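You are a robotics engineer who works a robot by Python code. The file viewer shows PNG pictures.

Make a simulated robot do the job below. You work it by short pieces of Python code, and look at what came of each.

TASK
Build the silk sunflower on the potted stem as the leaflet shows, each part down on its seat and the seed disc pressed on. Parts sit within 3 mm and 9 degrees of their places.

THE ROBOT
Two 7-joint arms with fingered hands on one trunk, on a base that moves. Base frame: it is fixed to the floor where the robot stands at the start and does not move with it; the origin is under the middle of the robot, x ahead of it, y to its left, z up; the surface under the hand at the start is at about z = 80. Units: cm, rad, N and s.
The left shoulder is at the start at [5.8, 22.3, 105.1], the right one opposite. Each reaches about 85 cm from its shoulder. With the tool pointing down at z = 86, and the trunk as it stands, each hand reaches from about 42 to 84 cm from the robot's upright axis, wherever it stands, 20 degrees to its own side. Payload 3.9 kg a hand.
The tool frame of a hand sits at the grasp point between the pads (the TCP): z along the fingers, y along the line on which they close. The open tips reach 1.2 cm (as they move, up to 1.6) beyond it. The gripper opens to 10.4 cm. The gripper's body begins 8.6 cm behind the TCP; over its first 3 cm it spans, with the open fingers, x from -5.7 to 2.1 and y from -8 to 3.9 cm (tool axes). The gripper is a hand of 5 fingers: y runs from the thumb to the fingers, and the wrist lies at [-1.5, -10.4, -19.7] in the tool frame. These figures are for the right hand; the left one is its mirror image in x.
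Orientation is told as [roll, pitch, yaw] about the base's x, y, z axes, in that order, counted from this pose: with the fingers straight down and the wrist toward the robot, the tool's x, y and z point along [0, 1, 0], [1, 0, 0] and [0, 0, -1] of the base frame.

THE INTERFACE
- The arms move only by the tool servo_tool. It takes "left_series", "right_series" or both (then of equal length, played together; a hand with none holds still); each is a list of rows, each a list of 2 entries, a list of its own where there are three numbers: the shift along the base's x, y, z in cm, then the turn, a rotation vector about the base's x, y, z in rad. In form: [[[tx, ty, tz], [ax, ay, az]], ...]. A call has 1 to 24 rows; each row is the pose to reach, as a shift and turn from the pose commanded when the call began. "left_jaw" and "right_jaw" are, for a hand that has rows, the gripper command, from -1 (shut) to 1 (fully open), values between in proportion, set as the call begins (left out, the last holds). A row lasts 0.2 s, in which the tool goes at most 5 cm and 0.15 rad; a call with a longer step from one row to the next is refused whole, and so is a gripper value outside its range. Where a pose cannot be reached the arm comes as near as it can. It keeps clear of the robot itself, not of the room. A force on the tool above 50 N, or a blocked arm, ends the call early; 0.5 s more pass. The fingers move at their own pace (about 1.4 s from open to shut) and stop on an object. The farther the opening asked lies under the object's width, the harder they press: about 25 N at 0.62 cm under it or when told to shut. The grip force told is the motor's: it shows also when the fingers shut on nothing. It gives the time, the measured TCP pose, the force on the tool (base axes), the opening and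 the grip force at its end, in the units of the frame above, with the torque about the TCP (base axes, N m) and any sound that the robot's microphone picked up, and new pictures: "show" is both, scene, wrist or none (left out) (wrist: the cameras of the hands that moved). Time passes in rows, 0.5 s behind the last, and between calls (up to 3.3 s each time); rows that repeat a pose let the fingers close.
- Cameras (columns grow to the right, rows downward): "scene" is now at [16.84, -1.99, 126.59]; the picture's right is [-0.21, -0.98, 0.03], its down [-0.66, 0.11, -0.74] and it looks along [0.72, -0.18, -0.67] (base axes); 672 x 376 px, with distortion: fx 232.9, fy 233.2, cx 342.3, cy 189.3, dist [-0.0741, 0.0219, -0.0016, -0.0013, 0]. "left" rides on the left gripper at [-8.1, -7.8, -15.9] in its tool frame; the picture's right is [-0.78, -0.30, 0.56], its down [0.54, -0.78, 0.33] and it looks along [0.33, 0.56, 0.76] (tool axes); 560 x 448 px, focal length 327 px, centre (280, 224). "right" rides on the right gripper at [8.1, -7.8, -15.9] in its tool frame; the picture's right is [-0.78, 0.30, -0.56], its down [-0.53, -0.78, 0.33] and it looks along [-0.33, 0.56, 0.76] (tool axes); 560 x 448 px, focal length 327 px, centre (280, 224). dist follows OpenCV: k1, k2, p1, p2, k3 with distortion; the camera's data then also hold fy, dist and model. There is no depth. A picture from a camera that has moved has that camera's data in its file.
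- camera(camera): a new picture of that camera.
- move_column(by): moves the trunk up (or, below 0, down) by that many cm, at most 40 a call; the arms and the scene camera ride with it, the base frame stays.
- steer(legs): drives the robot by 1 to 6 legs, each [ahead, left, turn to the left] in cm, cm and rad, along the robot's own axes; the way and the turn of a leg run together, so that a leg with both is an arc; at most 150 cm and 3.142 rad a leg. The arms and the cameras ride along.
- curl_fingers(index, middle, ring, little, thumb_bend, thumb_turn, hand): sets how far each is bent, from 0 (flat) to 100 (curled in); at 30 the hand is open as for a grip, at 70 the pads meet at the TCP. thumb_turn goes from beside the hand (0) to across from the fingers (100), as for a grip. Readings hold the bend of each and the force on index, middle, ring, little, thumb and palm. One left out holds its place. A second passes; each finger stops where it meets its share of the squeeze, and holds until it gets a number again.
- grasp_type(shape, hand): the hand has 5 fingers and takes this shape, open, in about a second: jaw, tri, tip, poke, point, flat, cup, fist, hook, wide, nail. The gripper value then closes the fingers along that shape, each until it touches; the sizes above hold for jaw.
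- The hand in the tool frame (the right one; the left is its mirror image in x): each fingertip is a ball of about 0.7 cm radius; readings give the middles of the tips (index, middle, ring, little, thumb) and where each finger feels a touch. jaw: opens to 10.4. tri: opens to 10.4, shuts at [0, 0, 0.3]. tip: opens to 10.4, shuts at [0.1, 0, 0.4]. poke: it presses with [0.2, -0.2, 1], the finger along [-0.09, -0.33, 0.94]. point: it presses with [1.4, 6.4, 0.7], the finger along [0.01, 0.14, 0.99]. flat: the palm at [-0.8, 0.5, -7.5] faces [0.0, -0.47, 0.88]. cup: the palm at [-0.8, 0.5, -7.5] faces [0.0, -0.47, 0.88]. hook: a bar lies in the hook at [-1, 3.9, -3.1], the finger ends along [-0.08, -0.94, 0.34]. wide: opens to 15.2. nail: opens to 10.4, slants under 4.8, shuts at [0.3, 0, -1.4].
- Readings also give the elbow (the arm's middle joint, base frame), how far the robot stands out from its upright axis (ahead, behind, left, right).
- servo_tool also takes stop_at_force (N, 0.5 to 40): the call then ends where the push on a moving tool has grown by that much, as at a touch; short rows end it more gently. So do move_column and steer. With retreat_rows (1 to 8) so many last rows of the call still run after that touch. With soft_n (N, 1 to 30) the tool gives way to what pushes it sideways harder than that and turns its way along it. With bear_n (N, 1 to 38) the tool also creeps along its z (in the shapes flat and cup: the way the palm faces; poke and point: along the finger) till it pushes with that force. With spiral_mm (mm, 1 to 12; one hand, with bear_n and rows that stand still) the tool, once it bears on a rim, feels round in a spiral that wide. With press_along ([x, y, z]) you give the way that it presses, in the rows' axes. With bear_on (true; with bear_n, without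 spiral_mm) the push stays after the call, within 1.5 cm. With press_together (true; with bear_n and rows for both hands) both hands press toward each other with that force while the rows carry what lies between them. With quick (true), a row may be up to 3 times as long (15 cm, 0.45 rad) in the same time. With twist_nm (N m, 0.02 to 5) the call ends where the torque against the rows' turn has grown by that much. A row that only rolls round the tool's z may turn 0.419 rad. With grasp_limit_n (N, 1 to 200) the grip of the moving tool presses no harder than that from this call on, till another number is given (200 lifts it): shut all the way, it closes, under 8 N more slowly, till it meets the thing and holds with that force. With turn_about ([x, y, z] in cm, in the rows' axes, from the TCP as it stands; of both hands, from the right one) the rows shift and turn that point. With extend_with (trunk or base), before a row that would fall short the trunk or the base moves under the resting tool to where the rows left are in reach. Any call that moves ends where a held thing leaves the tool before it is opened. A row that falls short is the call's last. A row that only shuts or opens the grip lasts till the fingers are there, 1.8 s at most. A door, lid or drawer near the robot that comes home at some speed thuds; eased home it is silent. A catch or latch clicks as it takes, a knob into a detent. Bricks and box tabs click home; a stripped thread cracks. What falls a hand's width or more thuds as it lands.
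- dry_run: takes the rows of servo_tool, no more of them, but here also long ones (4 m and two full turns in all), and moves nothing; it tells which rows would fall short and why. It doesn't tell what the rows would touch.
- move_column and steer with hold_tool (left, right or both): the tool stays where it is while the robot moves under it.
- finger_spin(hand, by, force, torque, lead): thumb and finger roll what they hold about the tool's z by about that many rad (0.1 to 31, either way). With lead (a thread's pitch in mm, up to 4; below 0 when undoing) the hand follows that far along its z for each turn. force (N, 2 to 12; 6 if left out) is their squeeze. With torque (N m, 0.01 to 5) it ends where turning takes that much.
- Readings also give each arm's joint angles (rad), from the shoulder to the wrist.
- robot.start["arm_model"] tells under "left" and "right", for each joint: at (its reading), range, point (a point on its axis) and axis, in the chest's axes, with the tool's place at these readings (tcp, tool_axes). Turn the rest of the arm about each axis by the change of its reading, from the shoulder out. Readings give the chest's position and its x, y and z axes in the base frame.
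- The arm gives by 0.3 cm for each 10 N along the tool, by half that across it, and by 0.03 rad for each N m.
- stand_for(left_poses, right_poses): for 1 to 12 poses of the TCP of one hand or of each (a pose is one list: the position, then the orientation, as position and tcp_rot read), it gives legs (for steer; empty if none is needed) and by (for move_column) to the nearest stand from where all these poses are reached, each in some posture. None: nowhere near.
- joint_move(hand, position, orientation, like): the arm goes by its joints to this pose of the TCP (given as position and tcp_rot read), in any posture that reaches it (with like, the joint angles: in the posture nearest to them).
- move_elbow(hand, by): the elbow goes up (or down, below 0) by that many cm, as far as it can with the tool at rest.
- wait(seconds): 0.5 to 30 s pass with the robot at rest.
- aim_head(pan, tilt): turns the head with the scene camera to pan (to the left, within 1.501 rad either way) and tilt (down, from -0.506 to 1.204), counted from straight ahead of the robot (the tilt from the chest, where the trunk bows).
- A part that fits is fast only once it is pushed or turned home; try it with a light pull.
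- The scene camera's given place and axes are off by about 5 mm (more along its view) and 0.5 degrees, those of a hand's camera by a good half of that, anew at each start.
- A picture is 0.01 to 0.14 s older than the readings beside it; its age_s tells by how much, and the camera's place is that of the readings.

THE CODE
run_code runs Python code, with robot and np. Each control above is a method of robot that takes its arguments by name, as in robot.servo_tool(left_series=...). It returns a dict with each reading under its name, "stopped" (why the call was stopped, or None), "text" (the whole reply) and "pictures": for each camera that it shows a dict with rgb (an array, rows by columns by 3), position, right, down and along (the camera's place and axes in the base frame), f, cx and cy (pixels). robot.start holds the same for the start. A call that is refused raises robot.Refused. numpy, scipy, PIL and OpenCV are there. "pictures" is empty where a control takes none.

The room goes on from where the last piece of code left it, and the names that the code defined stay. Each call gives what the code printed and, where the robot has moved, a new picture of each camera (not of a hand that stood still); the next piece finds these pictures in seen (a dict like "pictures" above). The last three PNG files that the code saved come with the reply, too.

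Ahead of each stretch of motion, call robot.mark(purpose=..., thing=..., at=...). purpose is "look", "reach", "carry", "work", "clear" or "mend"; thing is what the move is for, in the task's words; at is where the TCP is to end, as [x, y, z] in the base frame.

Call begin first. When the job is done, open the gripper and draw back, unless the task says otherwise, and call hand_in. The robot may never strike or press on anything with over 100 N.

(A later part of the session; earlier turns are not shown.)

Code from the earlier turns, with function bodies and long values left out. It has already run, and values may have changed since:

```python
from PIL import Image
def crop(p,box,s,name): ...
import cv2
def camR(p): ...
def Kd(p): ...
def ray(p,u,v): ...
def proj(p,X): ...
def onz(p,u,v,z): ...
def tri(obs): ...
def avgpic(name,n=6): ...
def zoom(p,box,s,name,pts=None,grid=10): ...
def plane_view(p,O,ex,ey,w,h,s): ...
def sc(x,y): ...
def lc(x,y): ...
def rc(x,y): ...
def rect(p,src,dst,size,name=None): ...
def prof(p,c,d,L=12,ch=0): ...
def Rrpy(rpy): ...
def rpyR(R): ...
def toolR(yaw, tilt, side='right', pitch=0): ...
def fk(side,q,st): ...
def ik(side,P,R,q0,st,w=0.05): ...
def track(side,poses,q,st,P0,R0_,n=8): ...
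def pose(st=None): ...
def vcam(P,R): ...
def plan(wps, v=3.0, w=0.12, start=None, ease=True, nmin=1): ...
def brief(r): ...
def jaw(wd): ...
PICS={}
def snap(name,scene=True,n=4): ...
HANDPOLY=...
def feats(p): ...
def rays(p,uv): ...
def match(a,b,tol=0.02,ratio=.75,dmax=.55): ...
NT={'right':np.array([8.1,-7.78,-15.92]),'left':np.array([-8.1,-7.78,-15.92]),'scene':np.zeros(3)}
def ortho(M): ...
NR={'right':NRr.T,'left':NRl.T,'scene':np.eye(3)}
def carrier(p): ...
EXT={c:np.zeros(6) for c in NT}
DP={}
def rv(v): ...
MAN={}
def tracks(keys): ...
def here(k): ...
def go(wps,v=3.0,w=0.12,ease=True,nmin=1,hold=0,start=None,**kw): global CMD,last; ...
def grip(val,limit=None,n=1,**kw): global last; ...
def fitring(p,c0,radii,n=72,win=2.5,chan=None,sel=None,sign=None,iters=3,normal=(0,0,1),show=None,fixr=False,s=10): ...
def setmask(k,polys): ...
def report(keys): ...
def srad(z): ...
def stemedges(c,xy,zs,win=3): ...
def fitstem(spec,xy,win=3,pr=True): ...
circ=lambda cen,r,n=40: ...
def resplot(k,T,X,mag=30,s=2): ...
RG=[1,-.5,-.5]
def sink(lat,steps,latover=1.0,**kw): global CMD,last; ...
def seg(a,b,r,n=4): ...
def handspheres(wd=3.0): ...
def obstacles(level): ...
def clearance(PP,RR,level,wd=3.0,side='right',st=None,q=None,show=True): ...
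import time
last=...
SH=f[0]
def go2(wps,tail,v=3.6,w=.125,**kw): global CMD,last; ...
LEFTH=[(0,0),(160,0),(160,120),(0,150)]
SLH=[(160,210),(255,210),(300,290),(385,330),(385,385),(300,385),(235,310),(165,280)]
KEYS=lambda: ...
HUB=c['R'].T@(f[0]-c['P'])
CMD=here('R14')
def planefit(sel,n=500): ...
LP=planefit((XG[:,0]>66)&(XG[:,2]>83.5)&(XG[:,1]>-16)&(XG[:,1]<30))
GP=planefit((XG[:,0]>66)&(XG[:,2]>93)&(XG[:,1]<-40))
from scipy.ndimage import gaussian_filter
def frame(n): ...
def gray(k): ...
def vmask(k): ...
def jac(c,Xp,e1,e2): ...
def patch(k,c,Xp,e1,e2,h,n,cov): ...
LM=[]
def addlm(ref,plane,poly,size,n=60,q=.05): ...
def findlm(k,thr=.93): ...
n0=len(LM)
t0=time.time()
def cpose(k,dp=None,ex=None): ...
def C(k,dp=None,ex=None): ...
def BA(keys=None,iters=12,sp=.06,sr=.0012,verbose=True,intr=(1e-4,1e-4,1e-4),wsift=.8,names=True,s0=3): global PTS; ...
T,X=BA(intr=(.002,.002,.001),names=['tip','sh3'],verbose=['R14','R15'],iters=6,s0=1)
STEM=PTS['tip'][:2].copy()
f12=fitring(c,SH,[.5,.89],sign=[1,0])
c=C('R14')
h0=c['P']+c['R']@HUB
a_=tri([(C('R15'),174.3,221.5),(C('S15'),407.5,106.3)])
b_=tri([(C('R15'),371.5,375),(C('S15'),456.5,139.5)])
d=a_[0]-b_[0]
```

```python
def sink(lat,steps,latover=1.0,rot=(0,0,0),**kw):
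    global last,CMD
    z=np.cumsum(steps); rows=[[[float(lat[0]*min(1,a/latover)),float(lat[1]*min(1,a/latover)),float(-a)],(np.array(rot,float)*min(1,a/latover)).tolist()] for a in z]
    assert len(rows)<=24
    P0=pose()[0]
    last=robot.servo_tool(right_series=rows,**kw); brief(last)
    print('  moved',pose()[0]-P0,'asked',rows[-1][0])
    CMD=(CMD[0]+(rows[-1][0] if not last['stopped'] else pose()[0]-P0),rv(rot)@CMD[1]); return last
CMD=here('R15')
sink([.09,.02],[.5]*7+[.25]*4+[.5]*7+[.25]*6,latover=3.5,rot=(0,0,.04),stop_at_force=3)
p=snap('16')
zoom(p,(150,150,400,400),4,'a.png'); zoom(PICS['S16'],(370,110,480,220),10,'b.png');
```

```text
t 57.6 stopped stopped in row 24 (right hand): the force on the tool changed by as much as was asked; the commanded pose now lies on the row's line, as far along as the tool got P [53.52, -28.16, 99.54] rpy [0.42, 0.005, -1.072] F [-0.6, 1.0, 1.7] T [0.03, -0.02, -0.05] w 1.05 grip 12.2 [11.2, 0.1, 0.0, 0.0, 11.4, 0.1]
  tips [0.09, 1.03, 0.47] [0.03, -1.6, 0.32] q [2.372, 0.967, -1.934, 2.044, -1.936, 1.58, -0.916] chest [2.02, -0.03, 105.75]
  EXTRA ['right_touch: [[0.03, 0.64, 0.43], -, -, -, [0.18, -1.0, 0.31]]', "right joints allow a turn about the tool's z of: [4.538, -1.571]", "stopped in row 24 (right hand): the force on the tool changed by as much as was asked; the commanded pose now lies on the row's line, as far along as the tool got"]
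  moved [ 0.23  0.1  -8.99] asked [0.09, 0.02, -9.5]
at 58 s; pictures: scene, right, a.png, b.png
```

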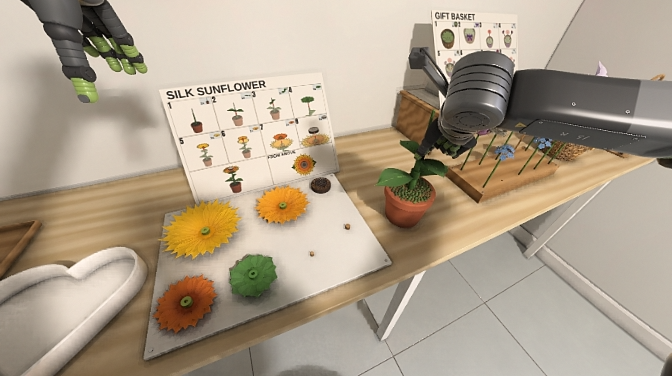

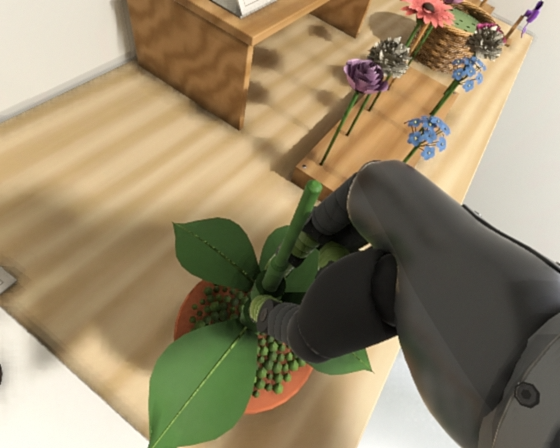

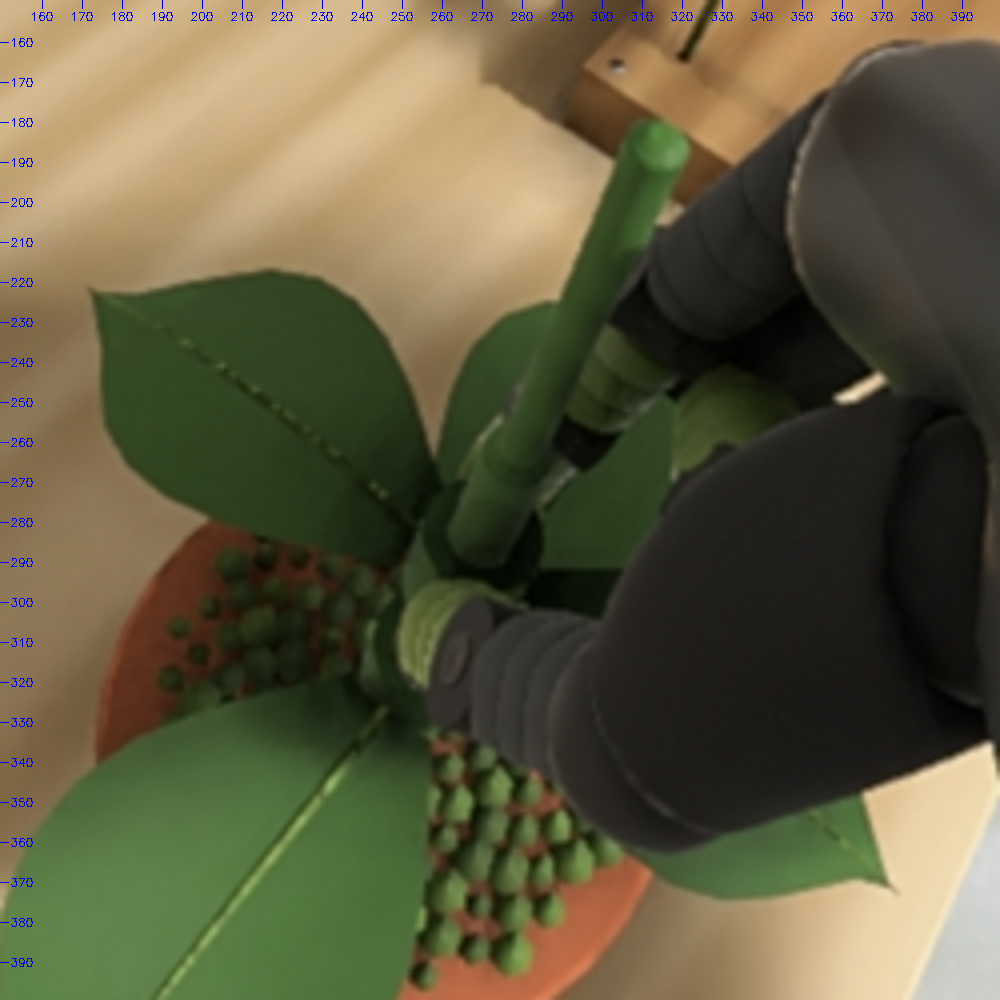

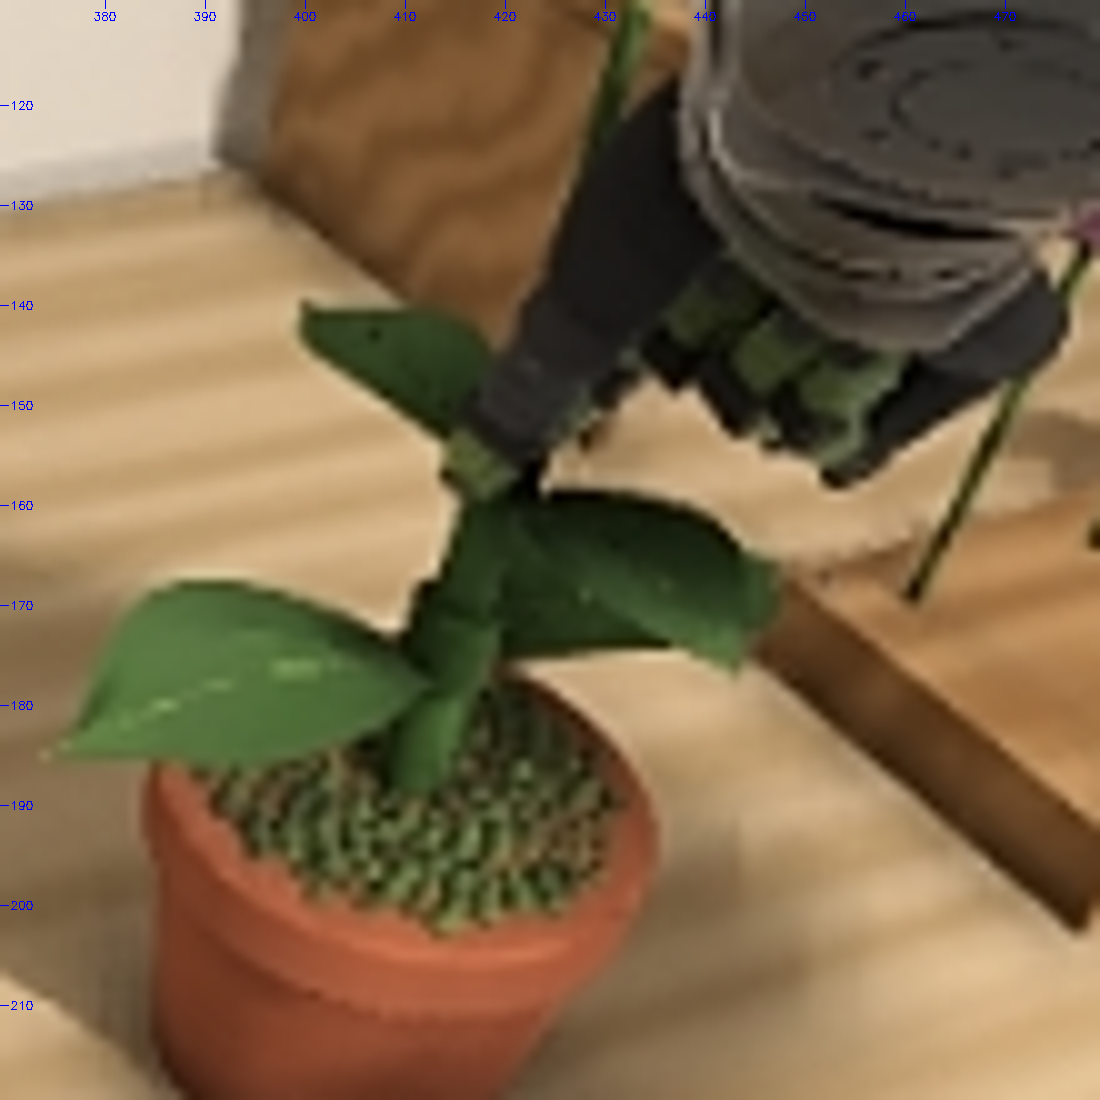

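```python
Ls=np.array([L['X'] for L in LM[:130] if L['ref'] in('R4','L0') and len(L['obs'])>5]); m=np.median(Ls,0)
for _ in range(3):
    nn=np.linalg.svd(Ls-Ls.mean(0))[2][2]; dd=(Ls-Ls.mean(0))@nn; Ls=Ls[np.abs(dd)<max(.08,2*dd.std())]
m=Ls.mean(0); nn=-nn*np.sign(nn[0]); n_,e1,e2=frame(nn); print(m,nn,e1,e2,np.degrees(np.arctan2(-nn[1],-nn[0])))
def onplane(c,u,v,m,nn):
    r=ray(c,u,v); return c['position']+r*((m-c['position'])@nn)/(r@nn)
cen=onplane(C('R1'),67.5,123.5,m,nn); print(cen)
ims=[plane_view(C(k),cen-6*e1+5*e2,e1,-e2,12,10,60) for k in ('R1','R7','R8','R0')]
Image.fromarray(np.vstack([np.hstack(ims[:2]),np.hstack(ims[2:])])).save('a.png')
TA=np.radians(11.8); ef=np.array([np.cos(TA),np.sin(TA),0]); er=np.array([np.sin(TA),-np.cos(TA),0])
def top(k,cen,z,R_,s): return plane_view(C(k),np.r_[cen[:2],z]-R_*er+R_*ef,er,-ef,2*R_,2*R_,s)
ims=[top('L0',PTS['yellowhub'],83.5,10,30),top('L0',PTS['orangehub'],83,10,30),top('S15',PTS['redhub'],83,7.5,40),top('S15',PTS['calyxhub'],83.3,7.5,40)]
Image.fromarray(np.vstack([np.hstack(ims[:2]),np.hstack(ims[2:])])).save('b.png')
cen4=onplane(C('R4'),273,86,m,nn); cen7=onplane(C('R4'),199,113,m,nn)
ims=[plane_view(C('R5'),cen4-4.5*e1+4*e2,e1,-e2,9,8,75),plane_view(C('R6'),cen7-4.5*e1+4*e2,e1,-e2,9,8,75)]
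Image.fromarray(np.hstack(ims)).save('c.png')
```

```text
[77.765  9.282 95.133] [-0.845 -0.188  0.5  ] [ 0.217 -0.976  0.   ] [0.488 0.108 0.866] 12.530033428368172
[74.405 -3.676 84.586]
at 58 s; pictures: a.png, b.png, c.png
```

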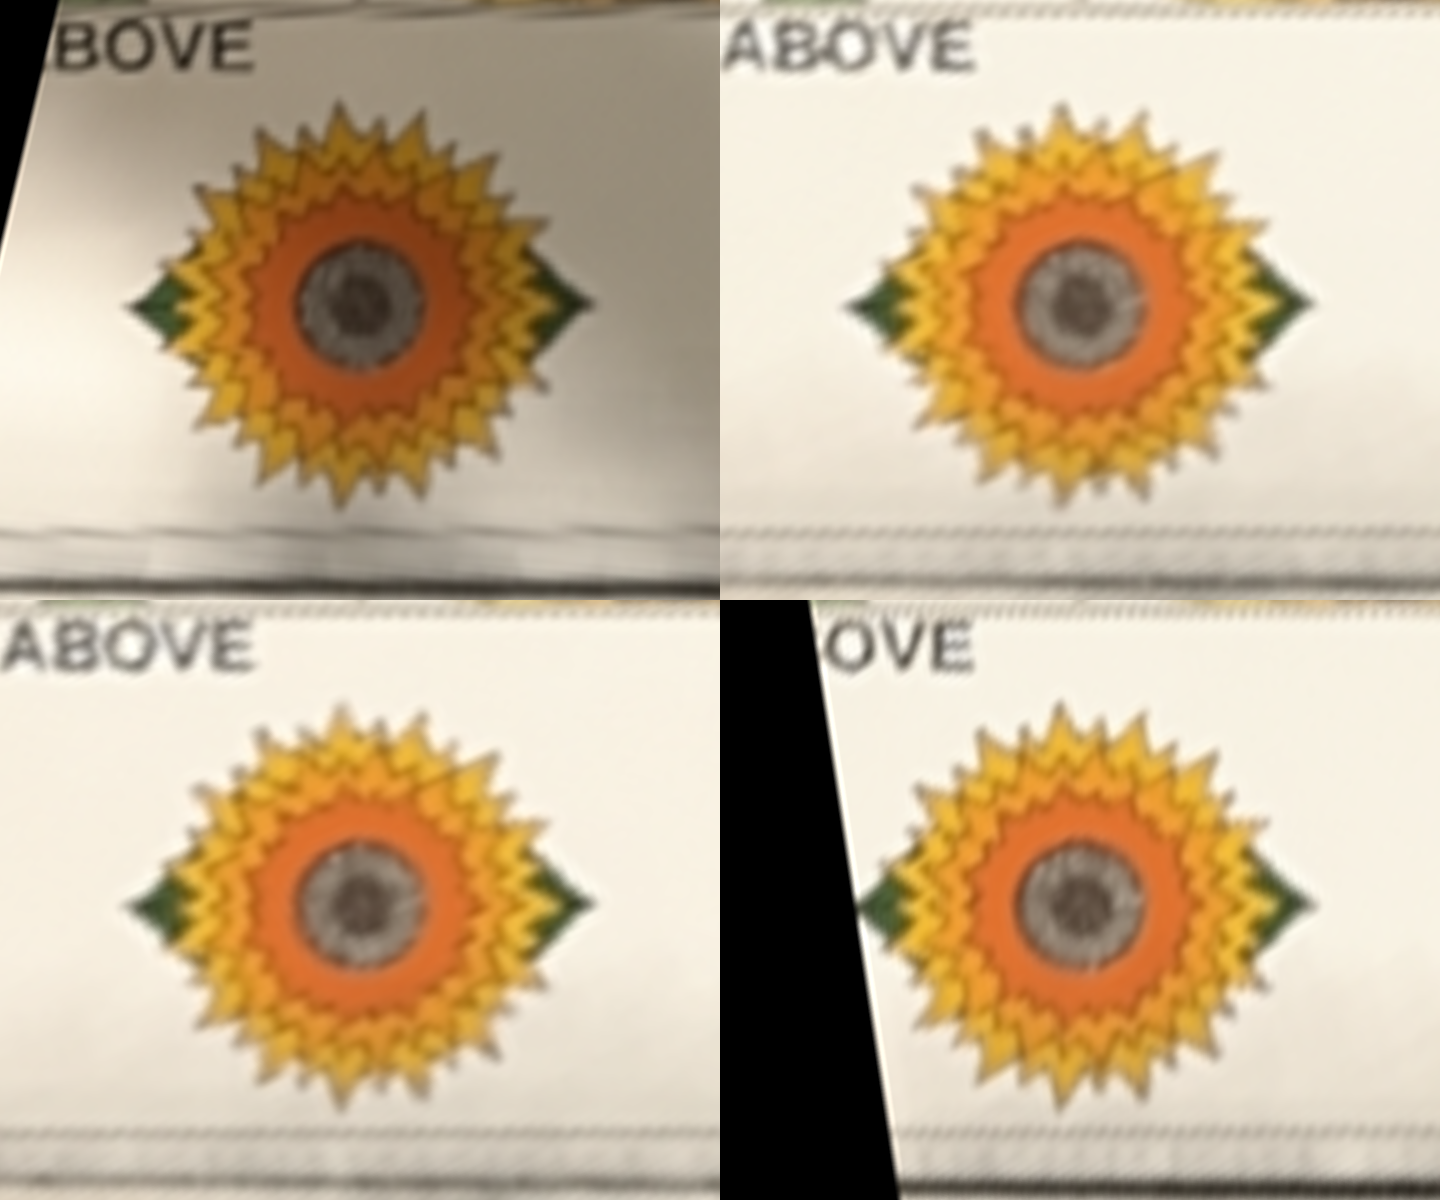

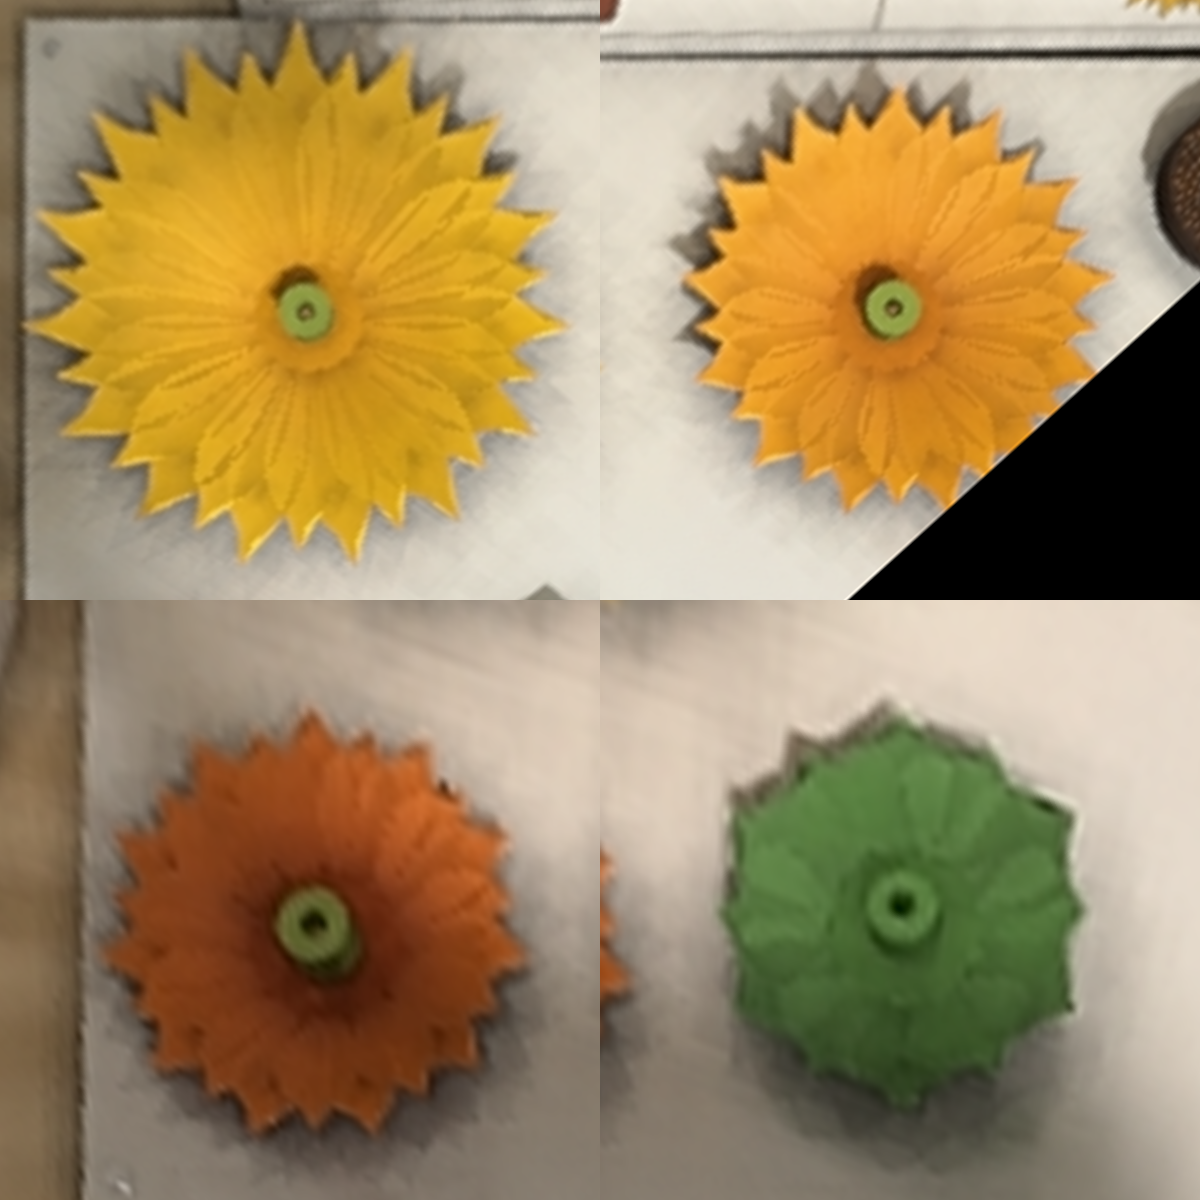

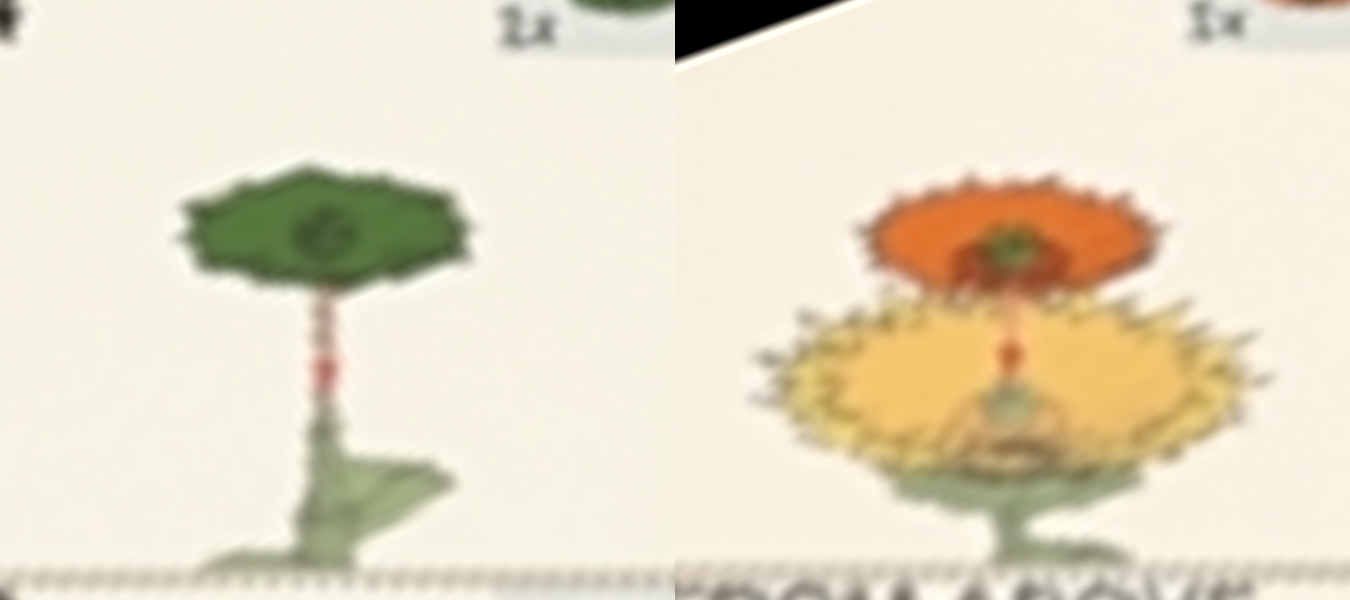

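```python
robot.mark(purpose='clear',thing='small pair of leaves',at=[48,-31,104])
grip(jaw(3.2))
p=snap('17'); 
setmask('R17',[SLH,[(300,175),(328,178),(290,290),(260,280)]]); setmask('S17',[[(400,140),(405,40),(672,40),(672,170),(500,150),(450,180),(400,170)],LEFTH])
PICS['R16']['skip']=True; PICS['S16']['skip']=True
zoom(p,(150,150,400,400),4,'a.png')
CMD=carrier(p); P8,R8_=CMD
RC=toolR(12,12); GC=np.r_[PTS['calyxhub'][:2],82.95]-RC@[.05,0,.35]
wp=[(P8+R8_@[0,0,-3.5],R8_),([47.5,-30,104.5],toolR(-55,22)),([42,-21,104],toolR(-38,18)),([40.5,-4,98],toolR(-8,14)),(GC+[-.3,-2,8],RC),(GC+[0,0,5],RC)]
rows,PP,RR=plan(wp,v=3.6,w=.125,start=CMD); clearance(PP,RR,2,wd=3.2); print(robot.dry_run(right_series=rows)['text'])
```

```text
t 59.4 stopped None P [53.53, -28.18, 99.49] rpy [0.42, 0.006, -1.072] F [-0.1, -0.9, 0.5] T [0.01, 0.0, 0.02] w 3.2 grip 0.1 [0.1, 0.0, 0.0, 0.1, 0.0, 0.0]
  tips [-0.02, 2.33, 0.39] [0.02, -2.41, 0.33] q [2.372, 0.967, -1.934, 2.046, -1.936, 1.578, -0.916] chest [2.03, -0.04, 105.75]
  EXTRA ['left_mean force: [0.03, -0.14, 0.15]', 'right_mean force: [0.31, 0.08, 0.81]', "right joints allow a turn about the tool's z of: [4.538, -1.571]"]
[ 53.  -28.5 101.5] [ 24.   0. -61.] hand 0.7 arm 11.1 ik 0.0 [ 2.4   0.97 -1.92  2.03 -1.9   1.6  -0.96] el [ 22. -48. 117.]
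[ 51.9 -29.  103. ] [ 24.   0. -61.] hand 1.4 arm 12.7 ik 0.0 [ 2.44  1.   -1.9   2.04 -1.87  1.62 -1.  ] el [ 21. -49. 117.]
[ 49.5 -29.7 104.1] [ 23.   0. -58.] hand 3.3 arm 15.2 ik 0.0 [ 2.49  1.07 -1.88  2.1  -1.83  1.65 -1.07] el [ 19. -50. 117.]
[ 47.1 -29.9 104.5] [ 22.  -0. -54.] hand 4.1 arm 17.4 ik 0.0 [ 2.53  1.13 -1.86  2.16 -1.79  1.67 -1.14] el [ 17. -51. 116.]
[ 45.1 -28.3 104.4] [ 21.  -0. -49.] hand 4.0 arm 19.2 ik 0.0 [ 2.55  1.14 -1.84  2.23 -1.75  1.66 -1.17] el [ 17. -51. 116.]
[ 43.3 -25.1 104.3] [ 19.  -0. -44.] hand 4.3 arm 20.9 ik 0.0 [ 2.56  1.1  -1.81  2.28 -1.69  1.66 -1.15] el [ 17. -51. 117.]
[ 42.1 -21.6 104. ] [ 18.  -0. -39.] hand 6.2 arm 22.3 ik 0.0 [ 2.55  1.02 -1.78  2.31 -1.64  1.63 -1.13] el [ 19. -49. 119.]
[ 41.6 -18.5 103.6] [ 17.  -0. -33.] hand 8.2 arm 23.0 ik 0.0 [ 2.54  0.95 -1.76  2.33 -1.63  1.58 -1.13] el [ 20. -48. 120.]
[ 41.2 -15.3 102.7] [ 17.  -0. -28.] hand 9.6 arm 23.1 ik 0.0 [ 2.51  0.88 -1.75  2.34 -1.63  1.53 -1.13] el [ 22. -46. 121.]
[ 40.9 -12.  101.5] [ 16.  -0. -22.] hand 10.8 arm 22.8 ik 0.0 [ 2.47  0.8  -1.74  2.34 -1.65  1.48 -1.13] el [ 24. -44. 121.]
[ 40.6  -8.8 100.2] [ 15.  -0. -17.] hand 11.8 arm 22.1 ik 0.0 [ 2.43  0.71 -1.74  2.33 -1.69  1.42 -1.13] el [ 26. -42. 122.]
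[40.5 -5.6 98.7] [ 14.  -0. -11.] hand 12.1 arm 21.1 ik 0.0 [ 2.39  0.63 -1.74  2.31 -1.73  1.37 -1.14] el [ 28. -40. 122.]
[40.5 -2.7 97.4] [14. -0. -6.] hand 12.7 arm 19.8 ik 0.0 [ 2.34  0.54 -1.74  2.28 -1.77  1.33 -1.16] el [ 30. -38. 121.]
[40.7  0.2 96. ] [13. -0. -1.] hand 14.1 arm 18.2 ik 0.0 [ 2.3   0.46 -1.75  2.24 -1.82  1.28 -1.18] el [ 31. -35. 121.]
[40.9  2.9 94.6] [13. -0.  3.] hand 15.9 arm 16.2 ik 0.0 [ 2.26  0.39 -1.76  2.19 -1.87  1.24 -1.21] el [ 33. -33. 120.]
[41.1  5.3 93.1] [12. -0.  8.] hand 17.7 arm 14.5 ik 0.0 [ 2.22  0.33 -1.78  2.15 -1.91  1.2  -1.25] el [ 34. -31. 119.]
[41.3  7.1 91.6] [12. -0. 11.] hand 19.1 arm 13.1 ik 0.0 [ 2.18  0.28 -1.8   2.11 -1.95  1.15 -1.29] el [ 35. -30. 119.]
[41.5  8.4 90. ] [12.  0. 12.] hand 20.0 arm 11.9 ik 0.0 [ 2.15  0.24 -1.82  2.08 -1.99  1.14 -1.27] el [ 36. -28. 118.]
[41.7  9.4 88.3] [12.  0. 12.] hand 20.7 arm 11.0 ik 0.0 [ 2.11  0.2  -1.84  2.05 -2.04  1.14 -1.24] el [ 36. -27. 117.]
every row is in reach
right fingertips at the last pose, as now bent (base frame): [[43.8, 10.0, 88.0], [41.6, 7.5, 92.9], [41.7, 5.7, 93.4], [41.8, 4.5, 93.7], [39.2, 9.0, 88.1]]
at 59 s; pictures: scene, right, a.png
```

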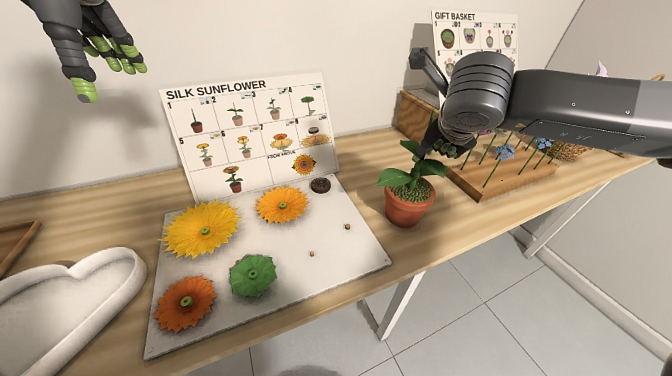

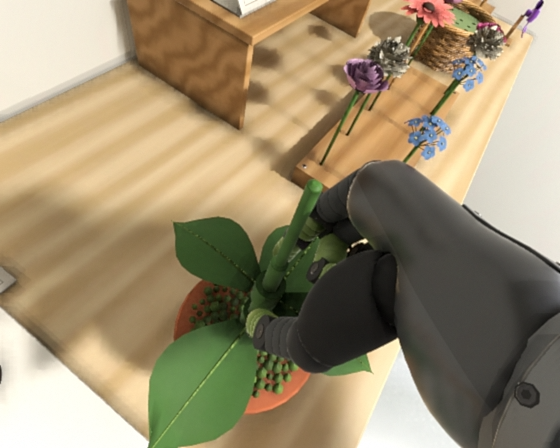

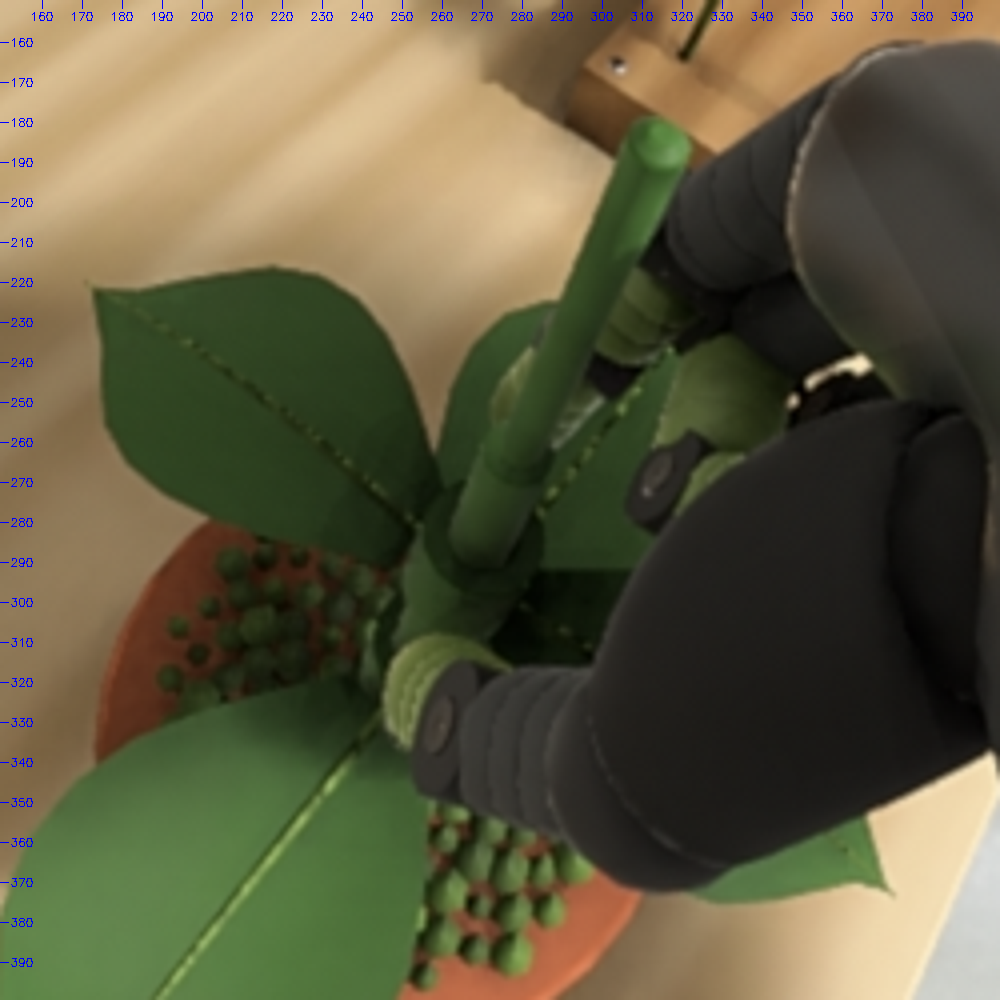

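```python
robot.mark(purpose='reach',thing='green calyx',at=GC.round(1).tolist())
go2(wp,[1.2,.8,.5],v=3.6)
p=snap('18')
zoom(p,(140,170,400,430),4,'a.png');
```

```text
t 64.9 stopped None P [41.67, 9.45, 85.98] rpy [0.212, 0.001, 0.215] F [-0.2, -0.2, 0.0] T [0.02, -0.04, -0.01] w 3.2 grip 0.0 [0.0, 0.1, 0.0, 0.0, 0.1, 0.0]
  tips [-0.02, 2.33, 0.39] [0.02, -2.41, 0.33] q [2.059, 0.19, -1.871, 2.063, -2.117, 1.136, -1.203] chest [1.97, 0.09, 105.87]
  EXTRA ["right joints allow a turn about the tool's z of: [6.109, -0.873]"]
  cmd [41.654  9.414 85.782] [0.209 0.    0.209]
at 65 s; pictures: scene, right, a.png
```

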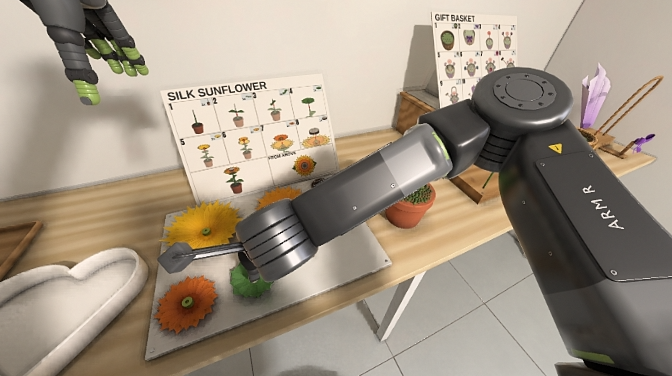

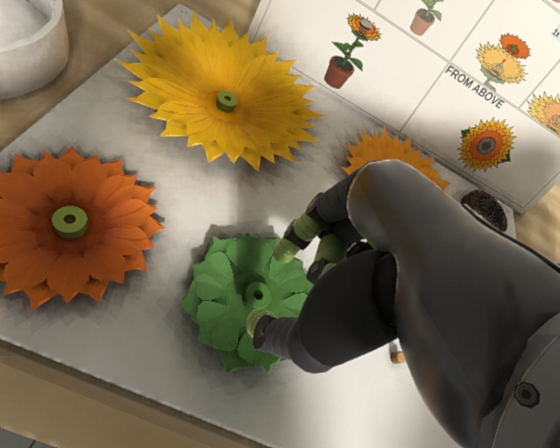

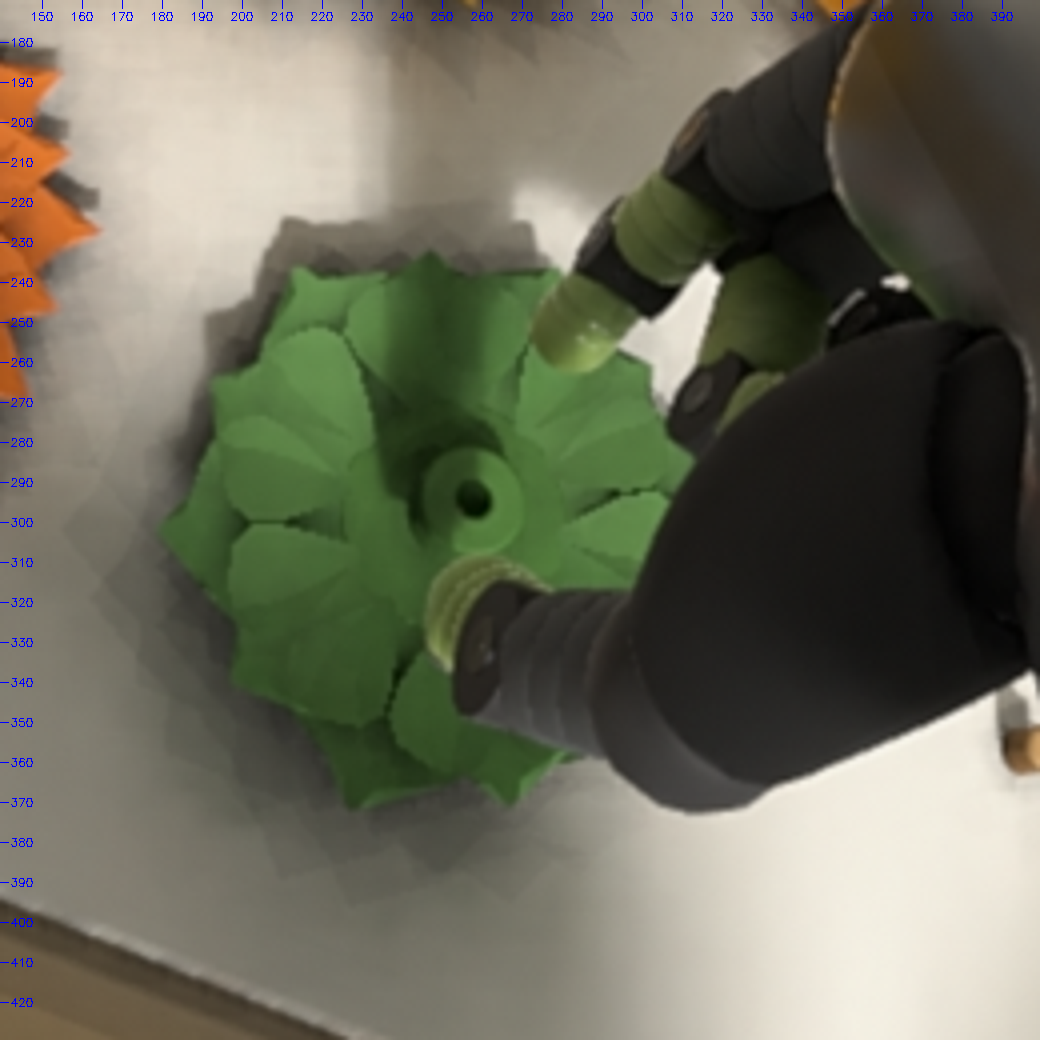

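```python
PICS['S18']['skip']=True
def update(ks,names=('tip',),iters=7):
    global T,X
    for k in ks: findlm(k)
    T,X=BA(intr=(.002,.002,.001),names=names,verbose=list(ks),iters=iters,s0=2)
for k in ('R10','S1','S2','S3','S5','S7'): PICS[k]['skip']=True
c=C('R18')
f=fitring(c,onz(c,258,294,83.35),[.32],sign=[1],win=2); print(f); MAN['calyxhub'].append(('R18',*f[3]))
f=fitring(c,onz(c,69.5,218.5,82.1),[.33,.92],sign=[0,0],chan=[-1,1.3,0],win=3); print(f); MAN['redhub'].append(('R18',*f[3]))
f=fitring(c,onz(c,226,99,82.1),[.92],sign=[0],chan=[-1,1,0],win=2.5); print(f); f=fitring(c,f[0],[.32],sign=[1],win=1.5); print(f); MAN['yellowhub'].append(('R18',*f[3]))
c=C('R17'); r_=ray(c,314.3,186.5); tp=fitring(c,c['position']+r_*11.3,[.28],normal=-r_,win=2.5,chan=[-1,1.2,0]); print(tp); MAN['tip'].append(('R17',314.2,186.3))
update(['R17','S17','R18'],names=('tip','calyxhub','redhub','yellowhub','orangehub'))
c=C('R18'); H=PTS['calyxhub']
a=zoom(c,(215,255,305,335),10,None,pts=proj(c,np.vstack([circ(H,.92),circ(H-[0,0,1],.92),circ(H-[0,0,1],2.2)])))
c9=C('R9'); b=zoom(c9,(0,368,90,448),10,None,pts=proj(c9,np.vstack([circ(H,.92),circ(H-[0,0,1],.92),circ(H-[0,0,1],2.2)])))
Image.fromarray(np.hstack([a,b])).save('a.png')
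ims=[]
for nm in ('redhub','yellowhub'):
    H=PTS[nm]; u=proj(c,H).astype(int); ims.append(zoom(c,(u[0]-45,u[1]-40,u[0]+45,u[1]+40),8,None,pts=proj(c,np.vstack([circ(H,.92),circ(H-[0,0,.9],.92),circ(H-[0,0,.9],1.9)]))))
Image.fromarray(np.hstack(ims)).save('b.png')
```

```text
(array([41.567,  9.593, 83.35 ]), array([0.312]), np.float64(0.005619409355161115), array([258.019, 294.331]))
(array([38.625, 21.744, 82.1  ]), array([0.302, 0.926]), np.float64(0.0047021865624642945), array([ 69.334, 218.507]))
(array([55.551, 21.69 , 82.1  ]), array([0.903]), np.float64(0.011062696042802578), array([227.148,  98.06 ]))
(array([55.58 , 21.708, 82.1  ]), array([0.279]), np.float64(0.008149654561043052), array([227.172,  97.797]))
(array([ 53.671, -27.677, 108.946]), array([0.305]), np.float64(0.0090282810024232), array([313.032, 188.061]))
right [ 0.007 -0.131  0.031] [-1.   0.3 -2.4  0.2 -5.  -4.7 -0.6] sd [0.05 0.04 0.1 ] [0.8 0.6 1.2 1.1 1.6 1.7 0.6]
left [-0.276 -0.109 -0.389] [ 3.8  0.1  1.9 -1.5 -5.2 -4.8 -0. ] sd [0.1  0.11 0.13] [1.9 1.6 1.7 1.8 1.9 1.9 0.9]
scene [-0.459  0.738 -0.061] [-2.5  6.  -0.1 -0.2 -0.7 -1.3 -0.6] sd [0.08 0.12 0.14] [1.5 1.4 1.1 1.6 1.8 1.8 0.8]
R17 lm 7 0.08 sift 175 [-0.01 -0.04  0.07] [ 0.2 -0.7  0.8] sd [0.03 0.03 0.03]
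S17 lm 89 0.08 sift 94 [-0.  0. -0.] [-0.1  0.1  0.1] sd [0.06 0.07 0.07]
R18 lm 27 0.04 sift 126 [-0.   -0.03 -0.02] [-0.4 -0.1 -0.1] sd [0.04 0.04 0.04]
orangehub [60.845  3.329 82.091] [0.3, 0.1, 0.1]
yellowhub [55.421 21.591 82.176] [0.6, 0.2, 0.2]
redhub [38.638 21.716 82.008] [0.1, 0.3, 0.1]
tip [ 53.65  -27.759 109.056] [0.2, 0.5, 0.4, 0.0, 0.1, 0.1, 0.4, 0.1]
calyxhub [41.629  9.537 83.159] [0.0, 0.0, 0.0]
at 65 s; pictures: a.png, b.png
```

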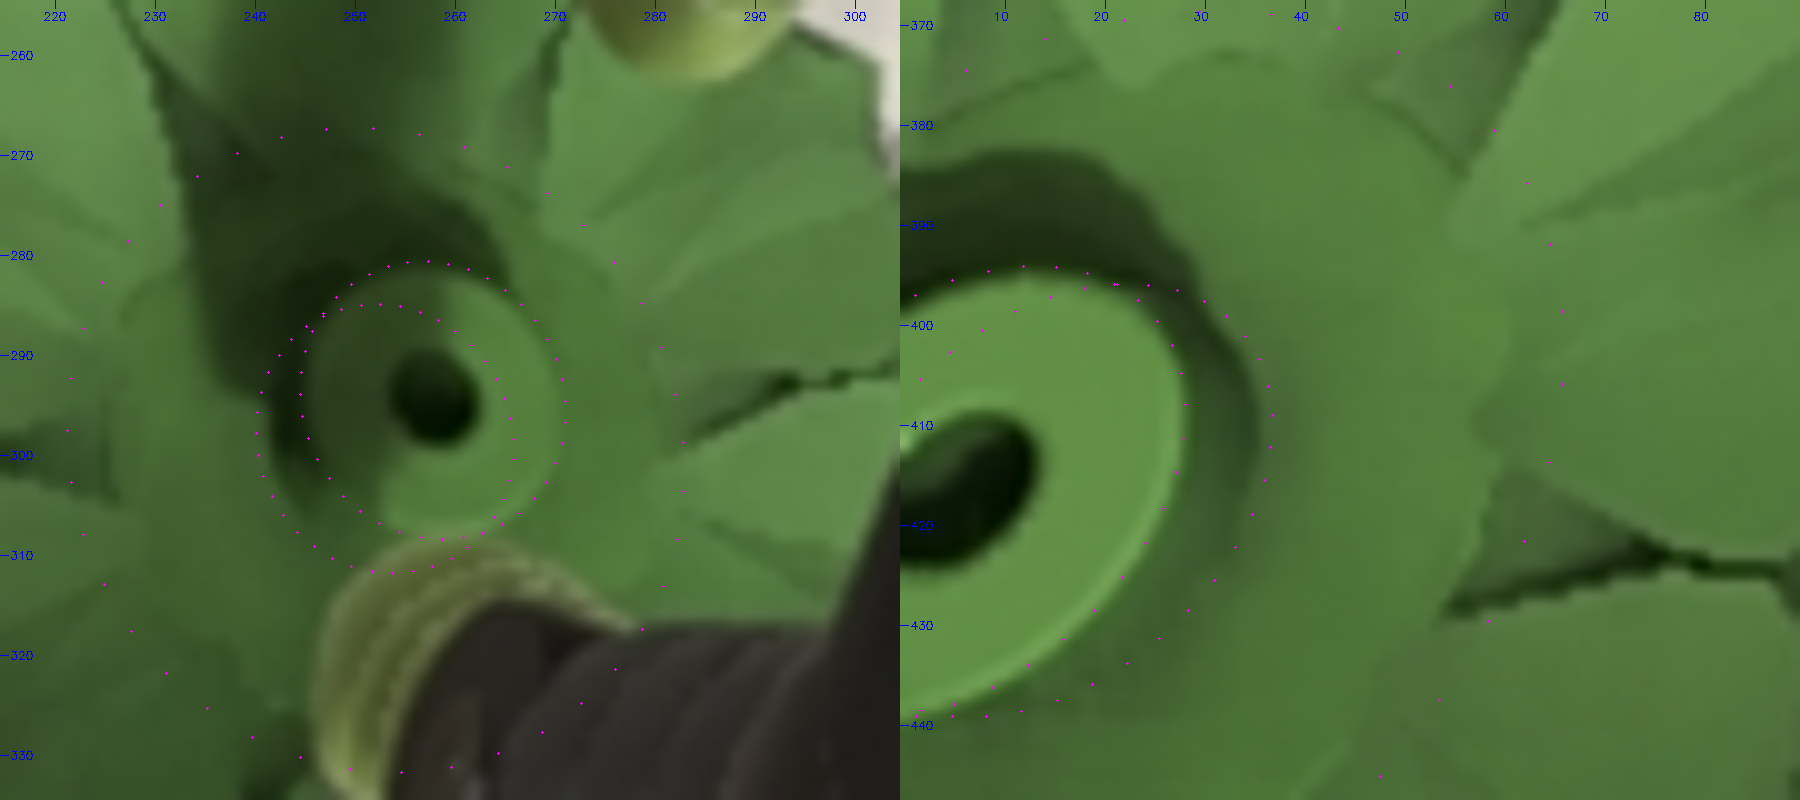

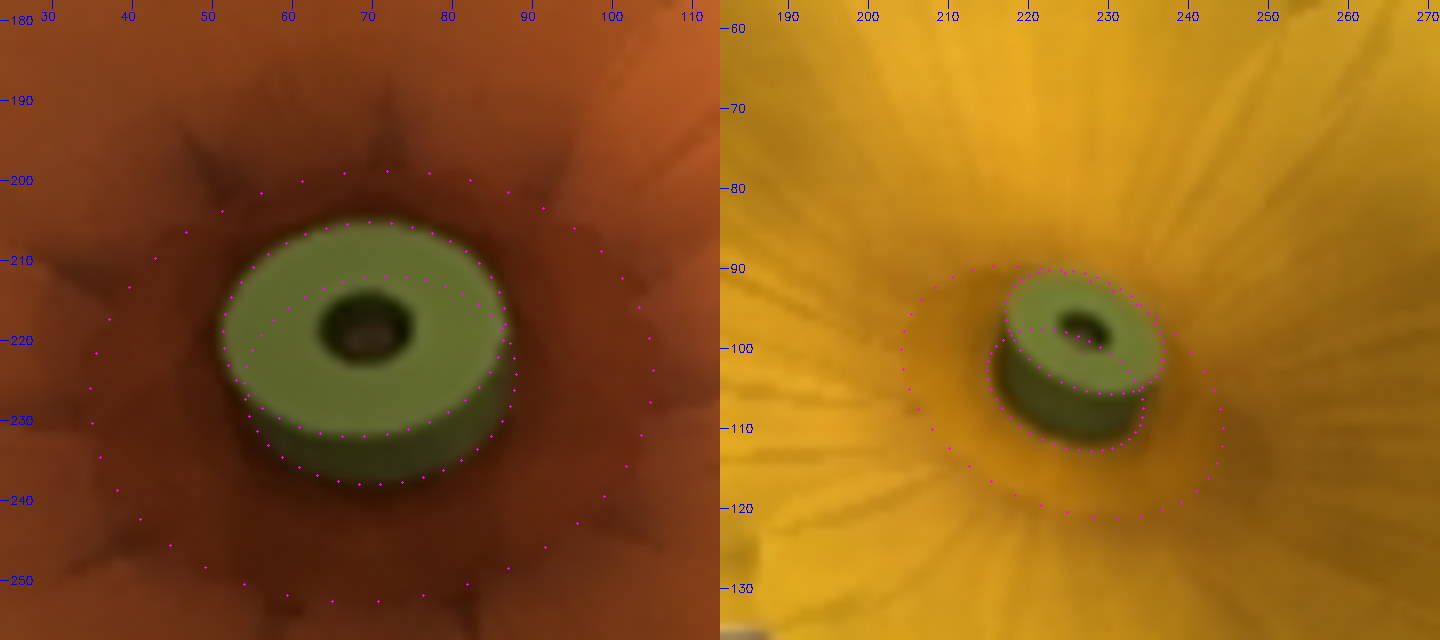

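```python
CMD=here('R18'); H=PTS['calyxhub']
GC=np.r_[H[:2],82.92]-CMD[1]@[.05,-.05,.35]; d=GC-CMD[0]; print(d)
sink(d[:2],[.5]*4+[.3]+[.15]*5,latover=1.5,stop_at_force=2,right_jaw=jaw(2.45))
p=snap('19',scene=False)
c=C('R19'); print(c['P']); f=fitring(c,H,[.32],sign=[1],win=3); print(f, c['R'].T@(f[0]-c['P']))
zoom(p,(215,225,335,345),8,'a.png');
```

```text
[ 0.057  0.043 -2.684]
t 66.9 stopped stopped in row 7 (right hand): the force on the tool changed by as much as was asked; the commanded pose now lies on the row's line, as far along as the tool got P [41.58, 9.56, 83.73] rpy [0.212, 0.001, 0.215] F [-0.5, -1.1, 0.4] T [-0.01, 0.03, -0.03] w 2.37 grip 0.0 [0.2, 0.0, 0.0, 0.1, 0.4, 0.0]
  tips [0.04, 1.95, 0.33] [0.0, -2.07, 0.32] q [2.028, 0.171, -1.915, 2.058, -2.178, 1.121, -1.162] chest [2.07, 0.19, 105.72]
  EXTRA ['right_touch: [-, -, -, -, [-0.55, -2.19, 1.2]]', "right joints allow a turn about the tool's z of: [5.934, -2.443]", "stopped in row 7 (right hand): the force on the tool changed by as much as was asked; the commanded pose now lies on the row's line, as far along as the tool got"]
  moved [-0.09  0.11 -2.25] asked [0.056509251344493805, 0.042995337599778694, -3.0499999999999994]
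[41.626  9.506 83.771]
(array([41.609,  9.456, 83.159]), array([0.323]), np.float64(0.0038398012990654984), array([272.531, 286.88 ])) [-0.173 -0.027  0.59 ]
at 67 s; pictures: scene, right, a.png
```

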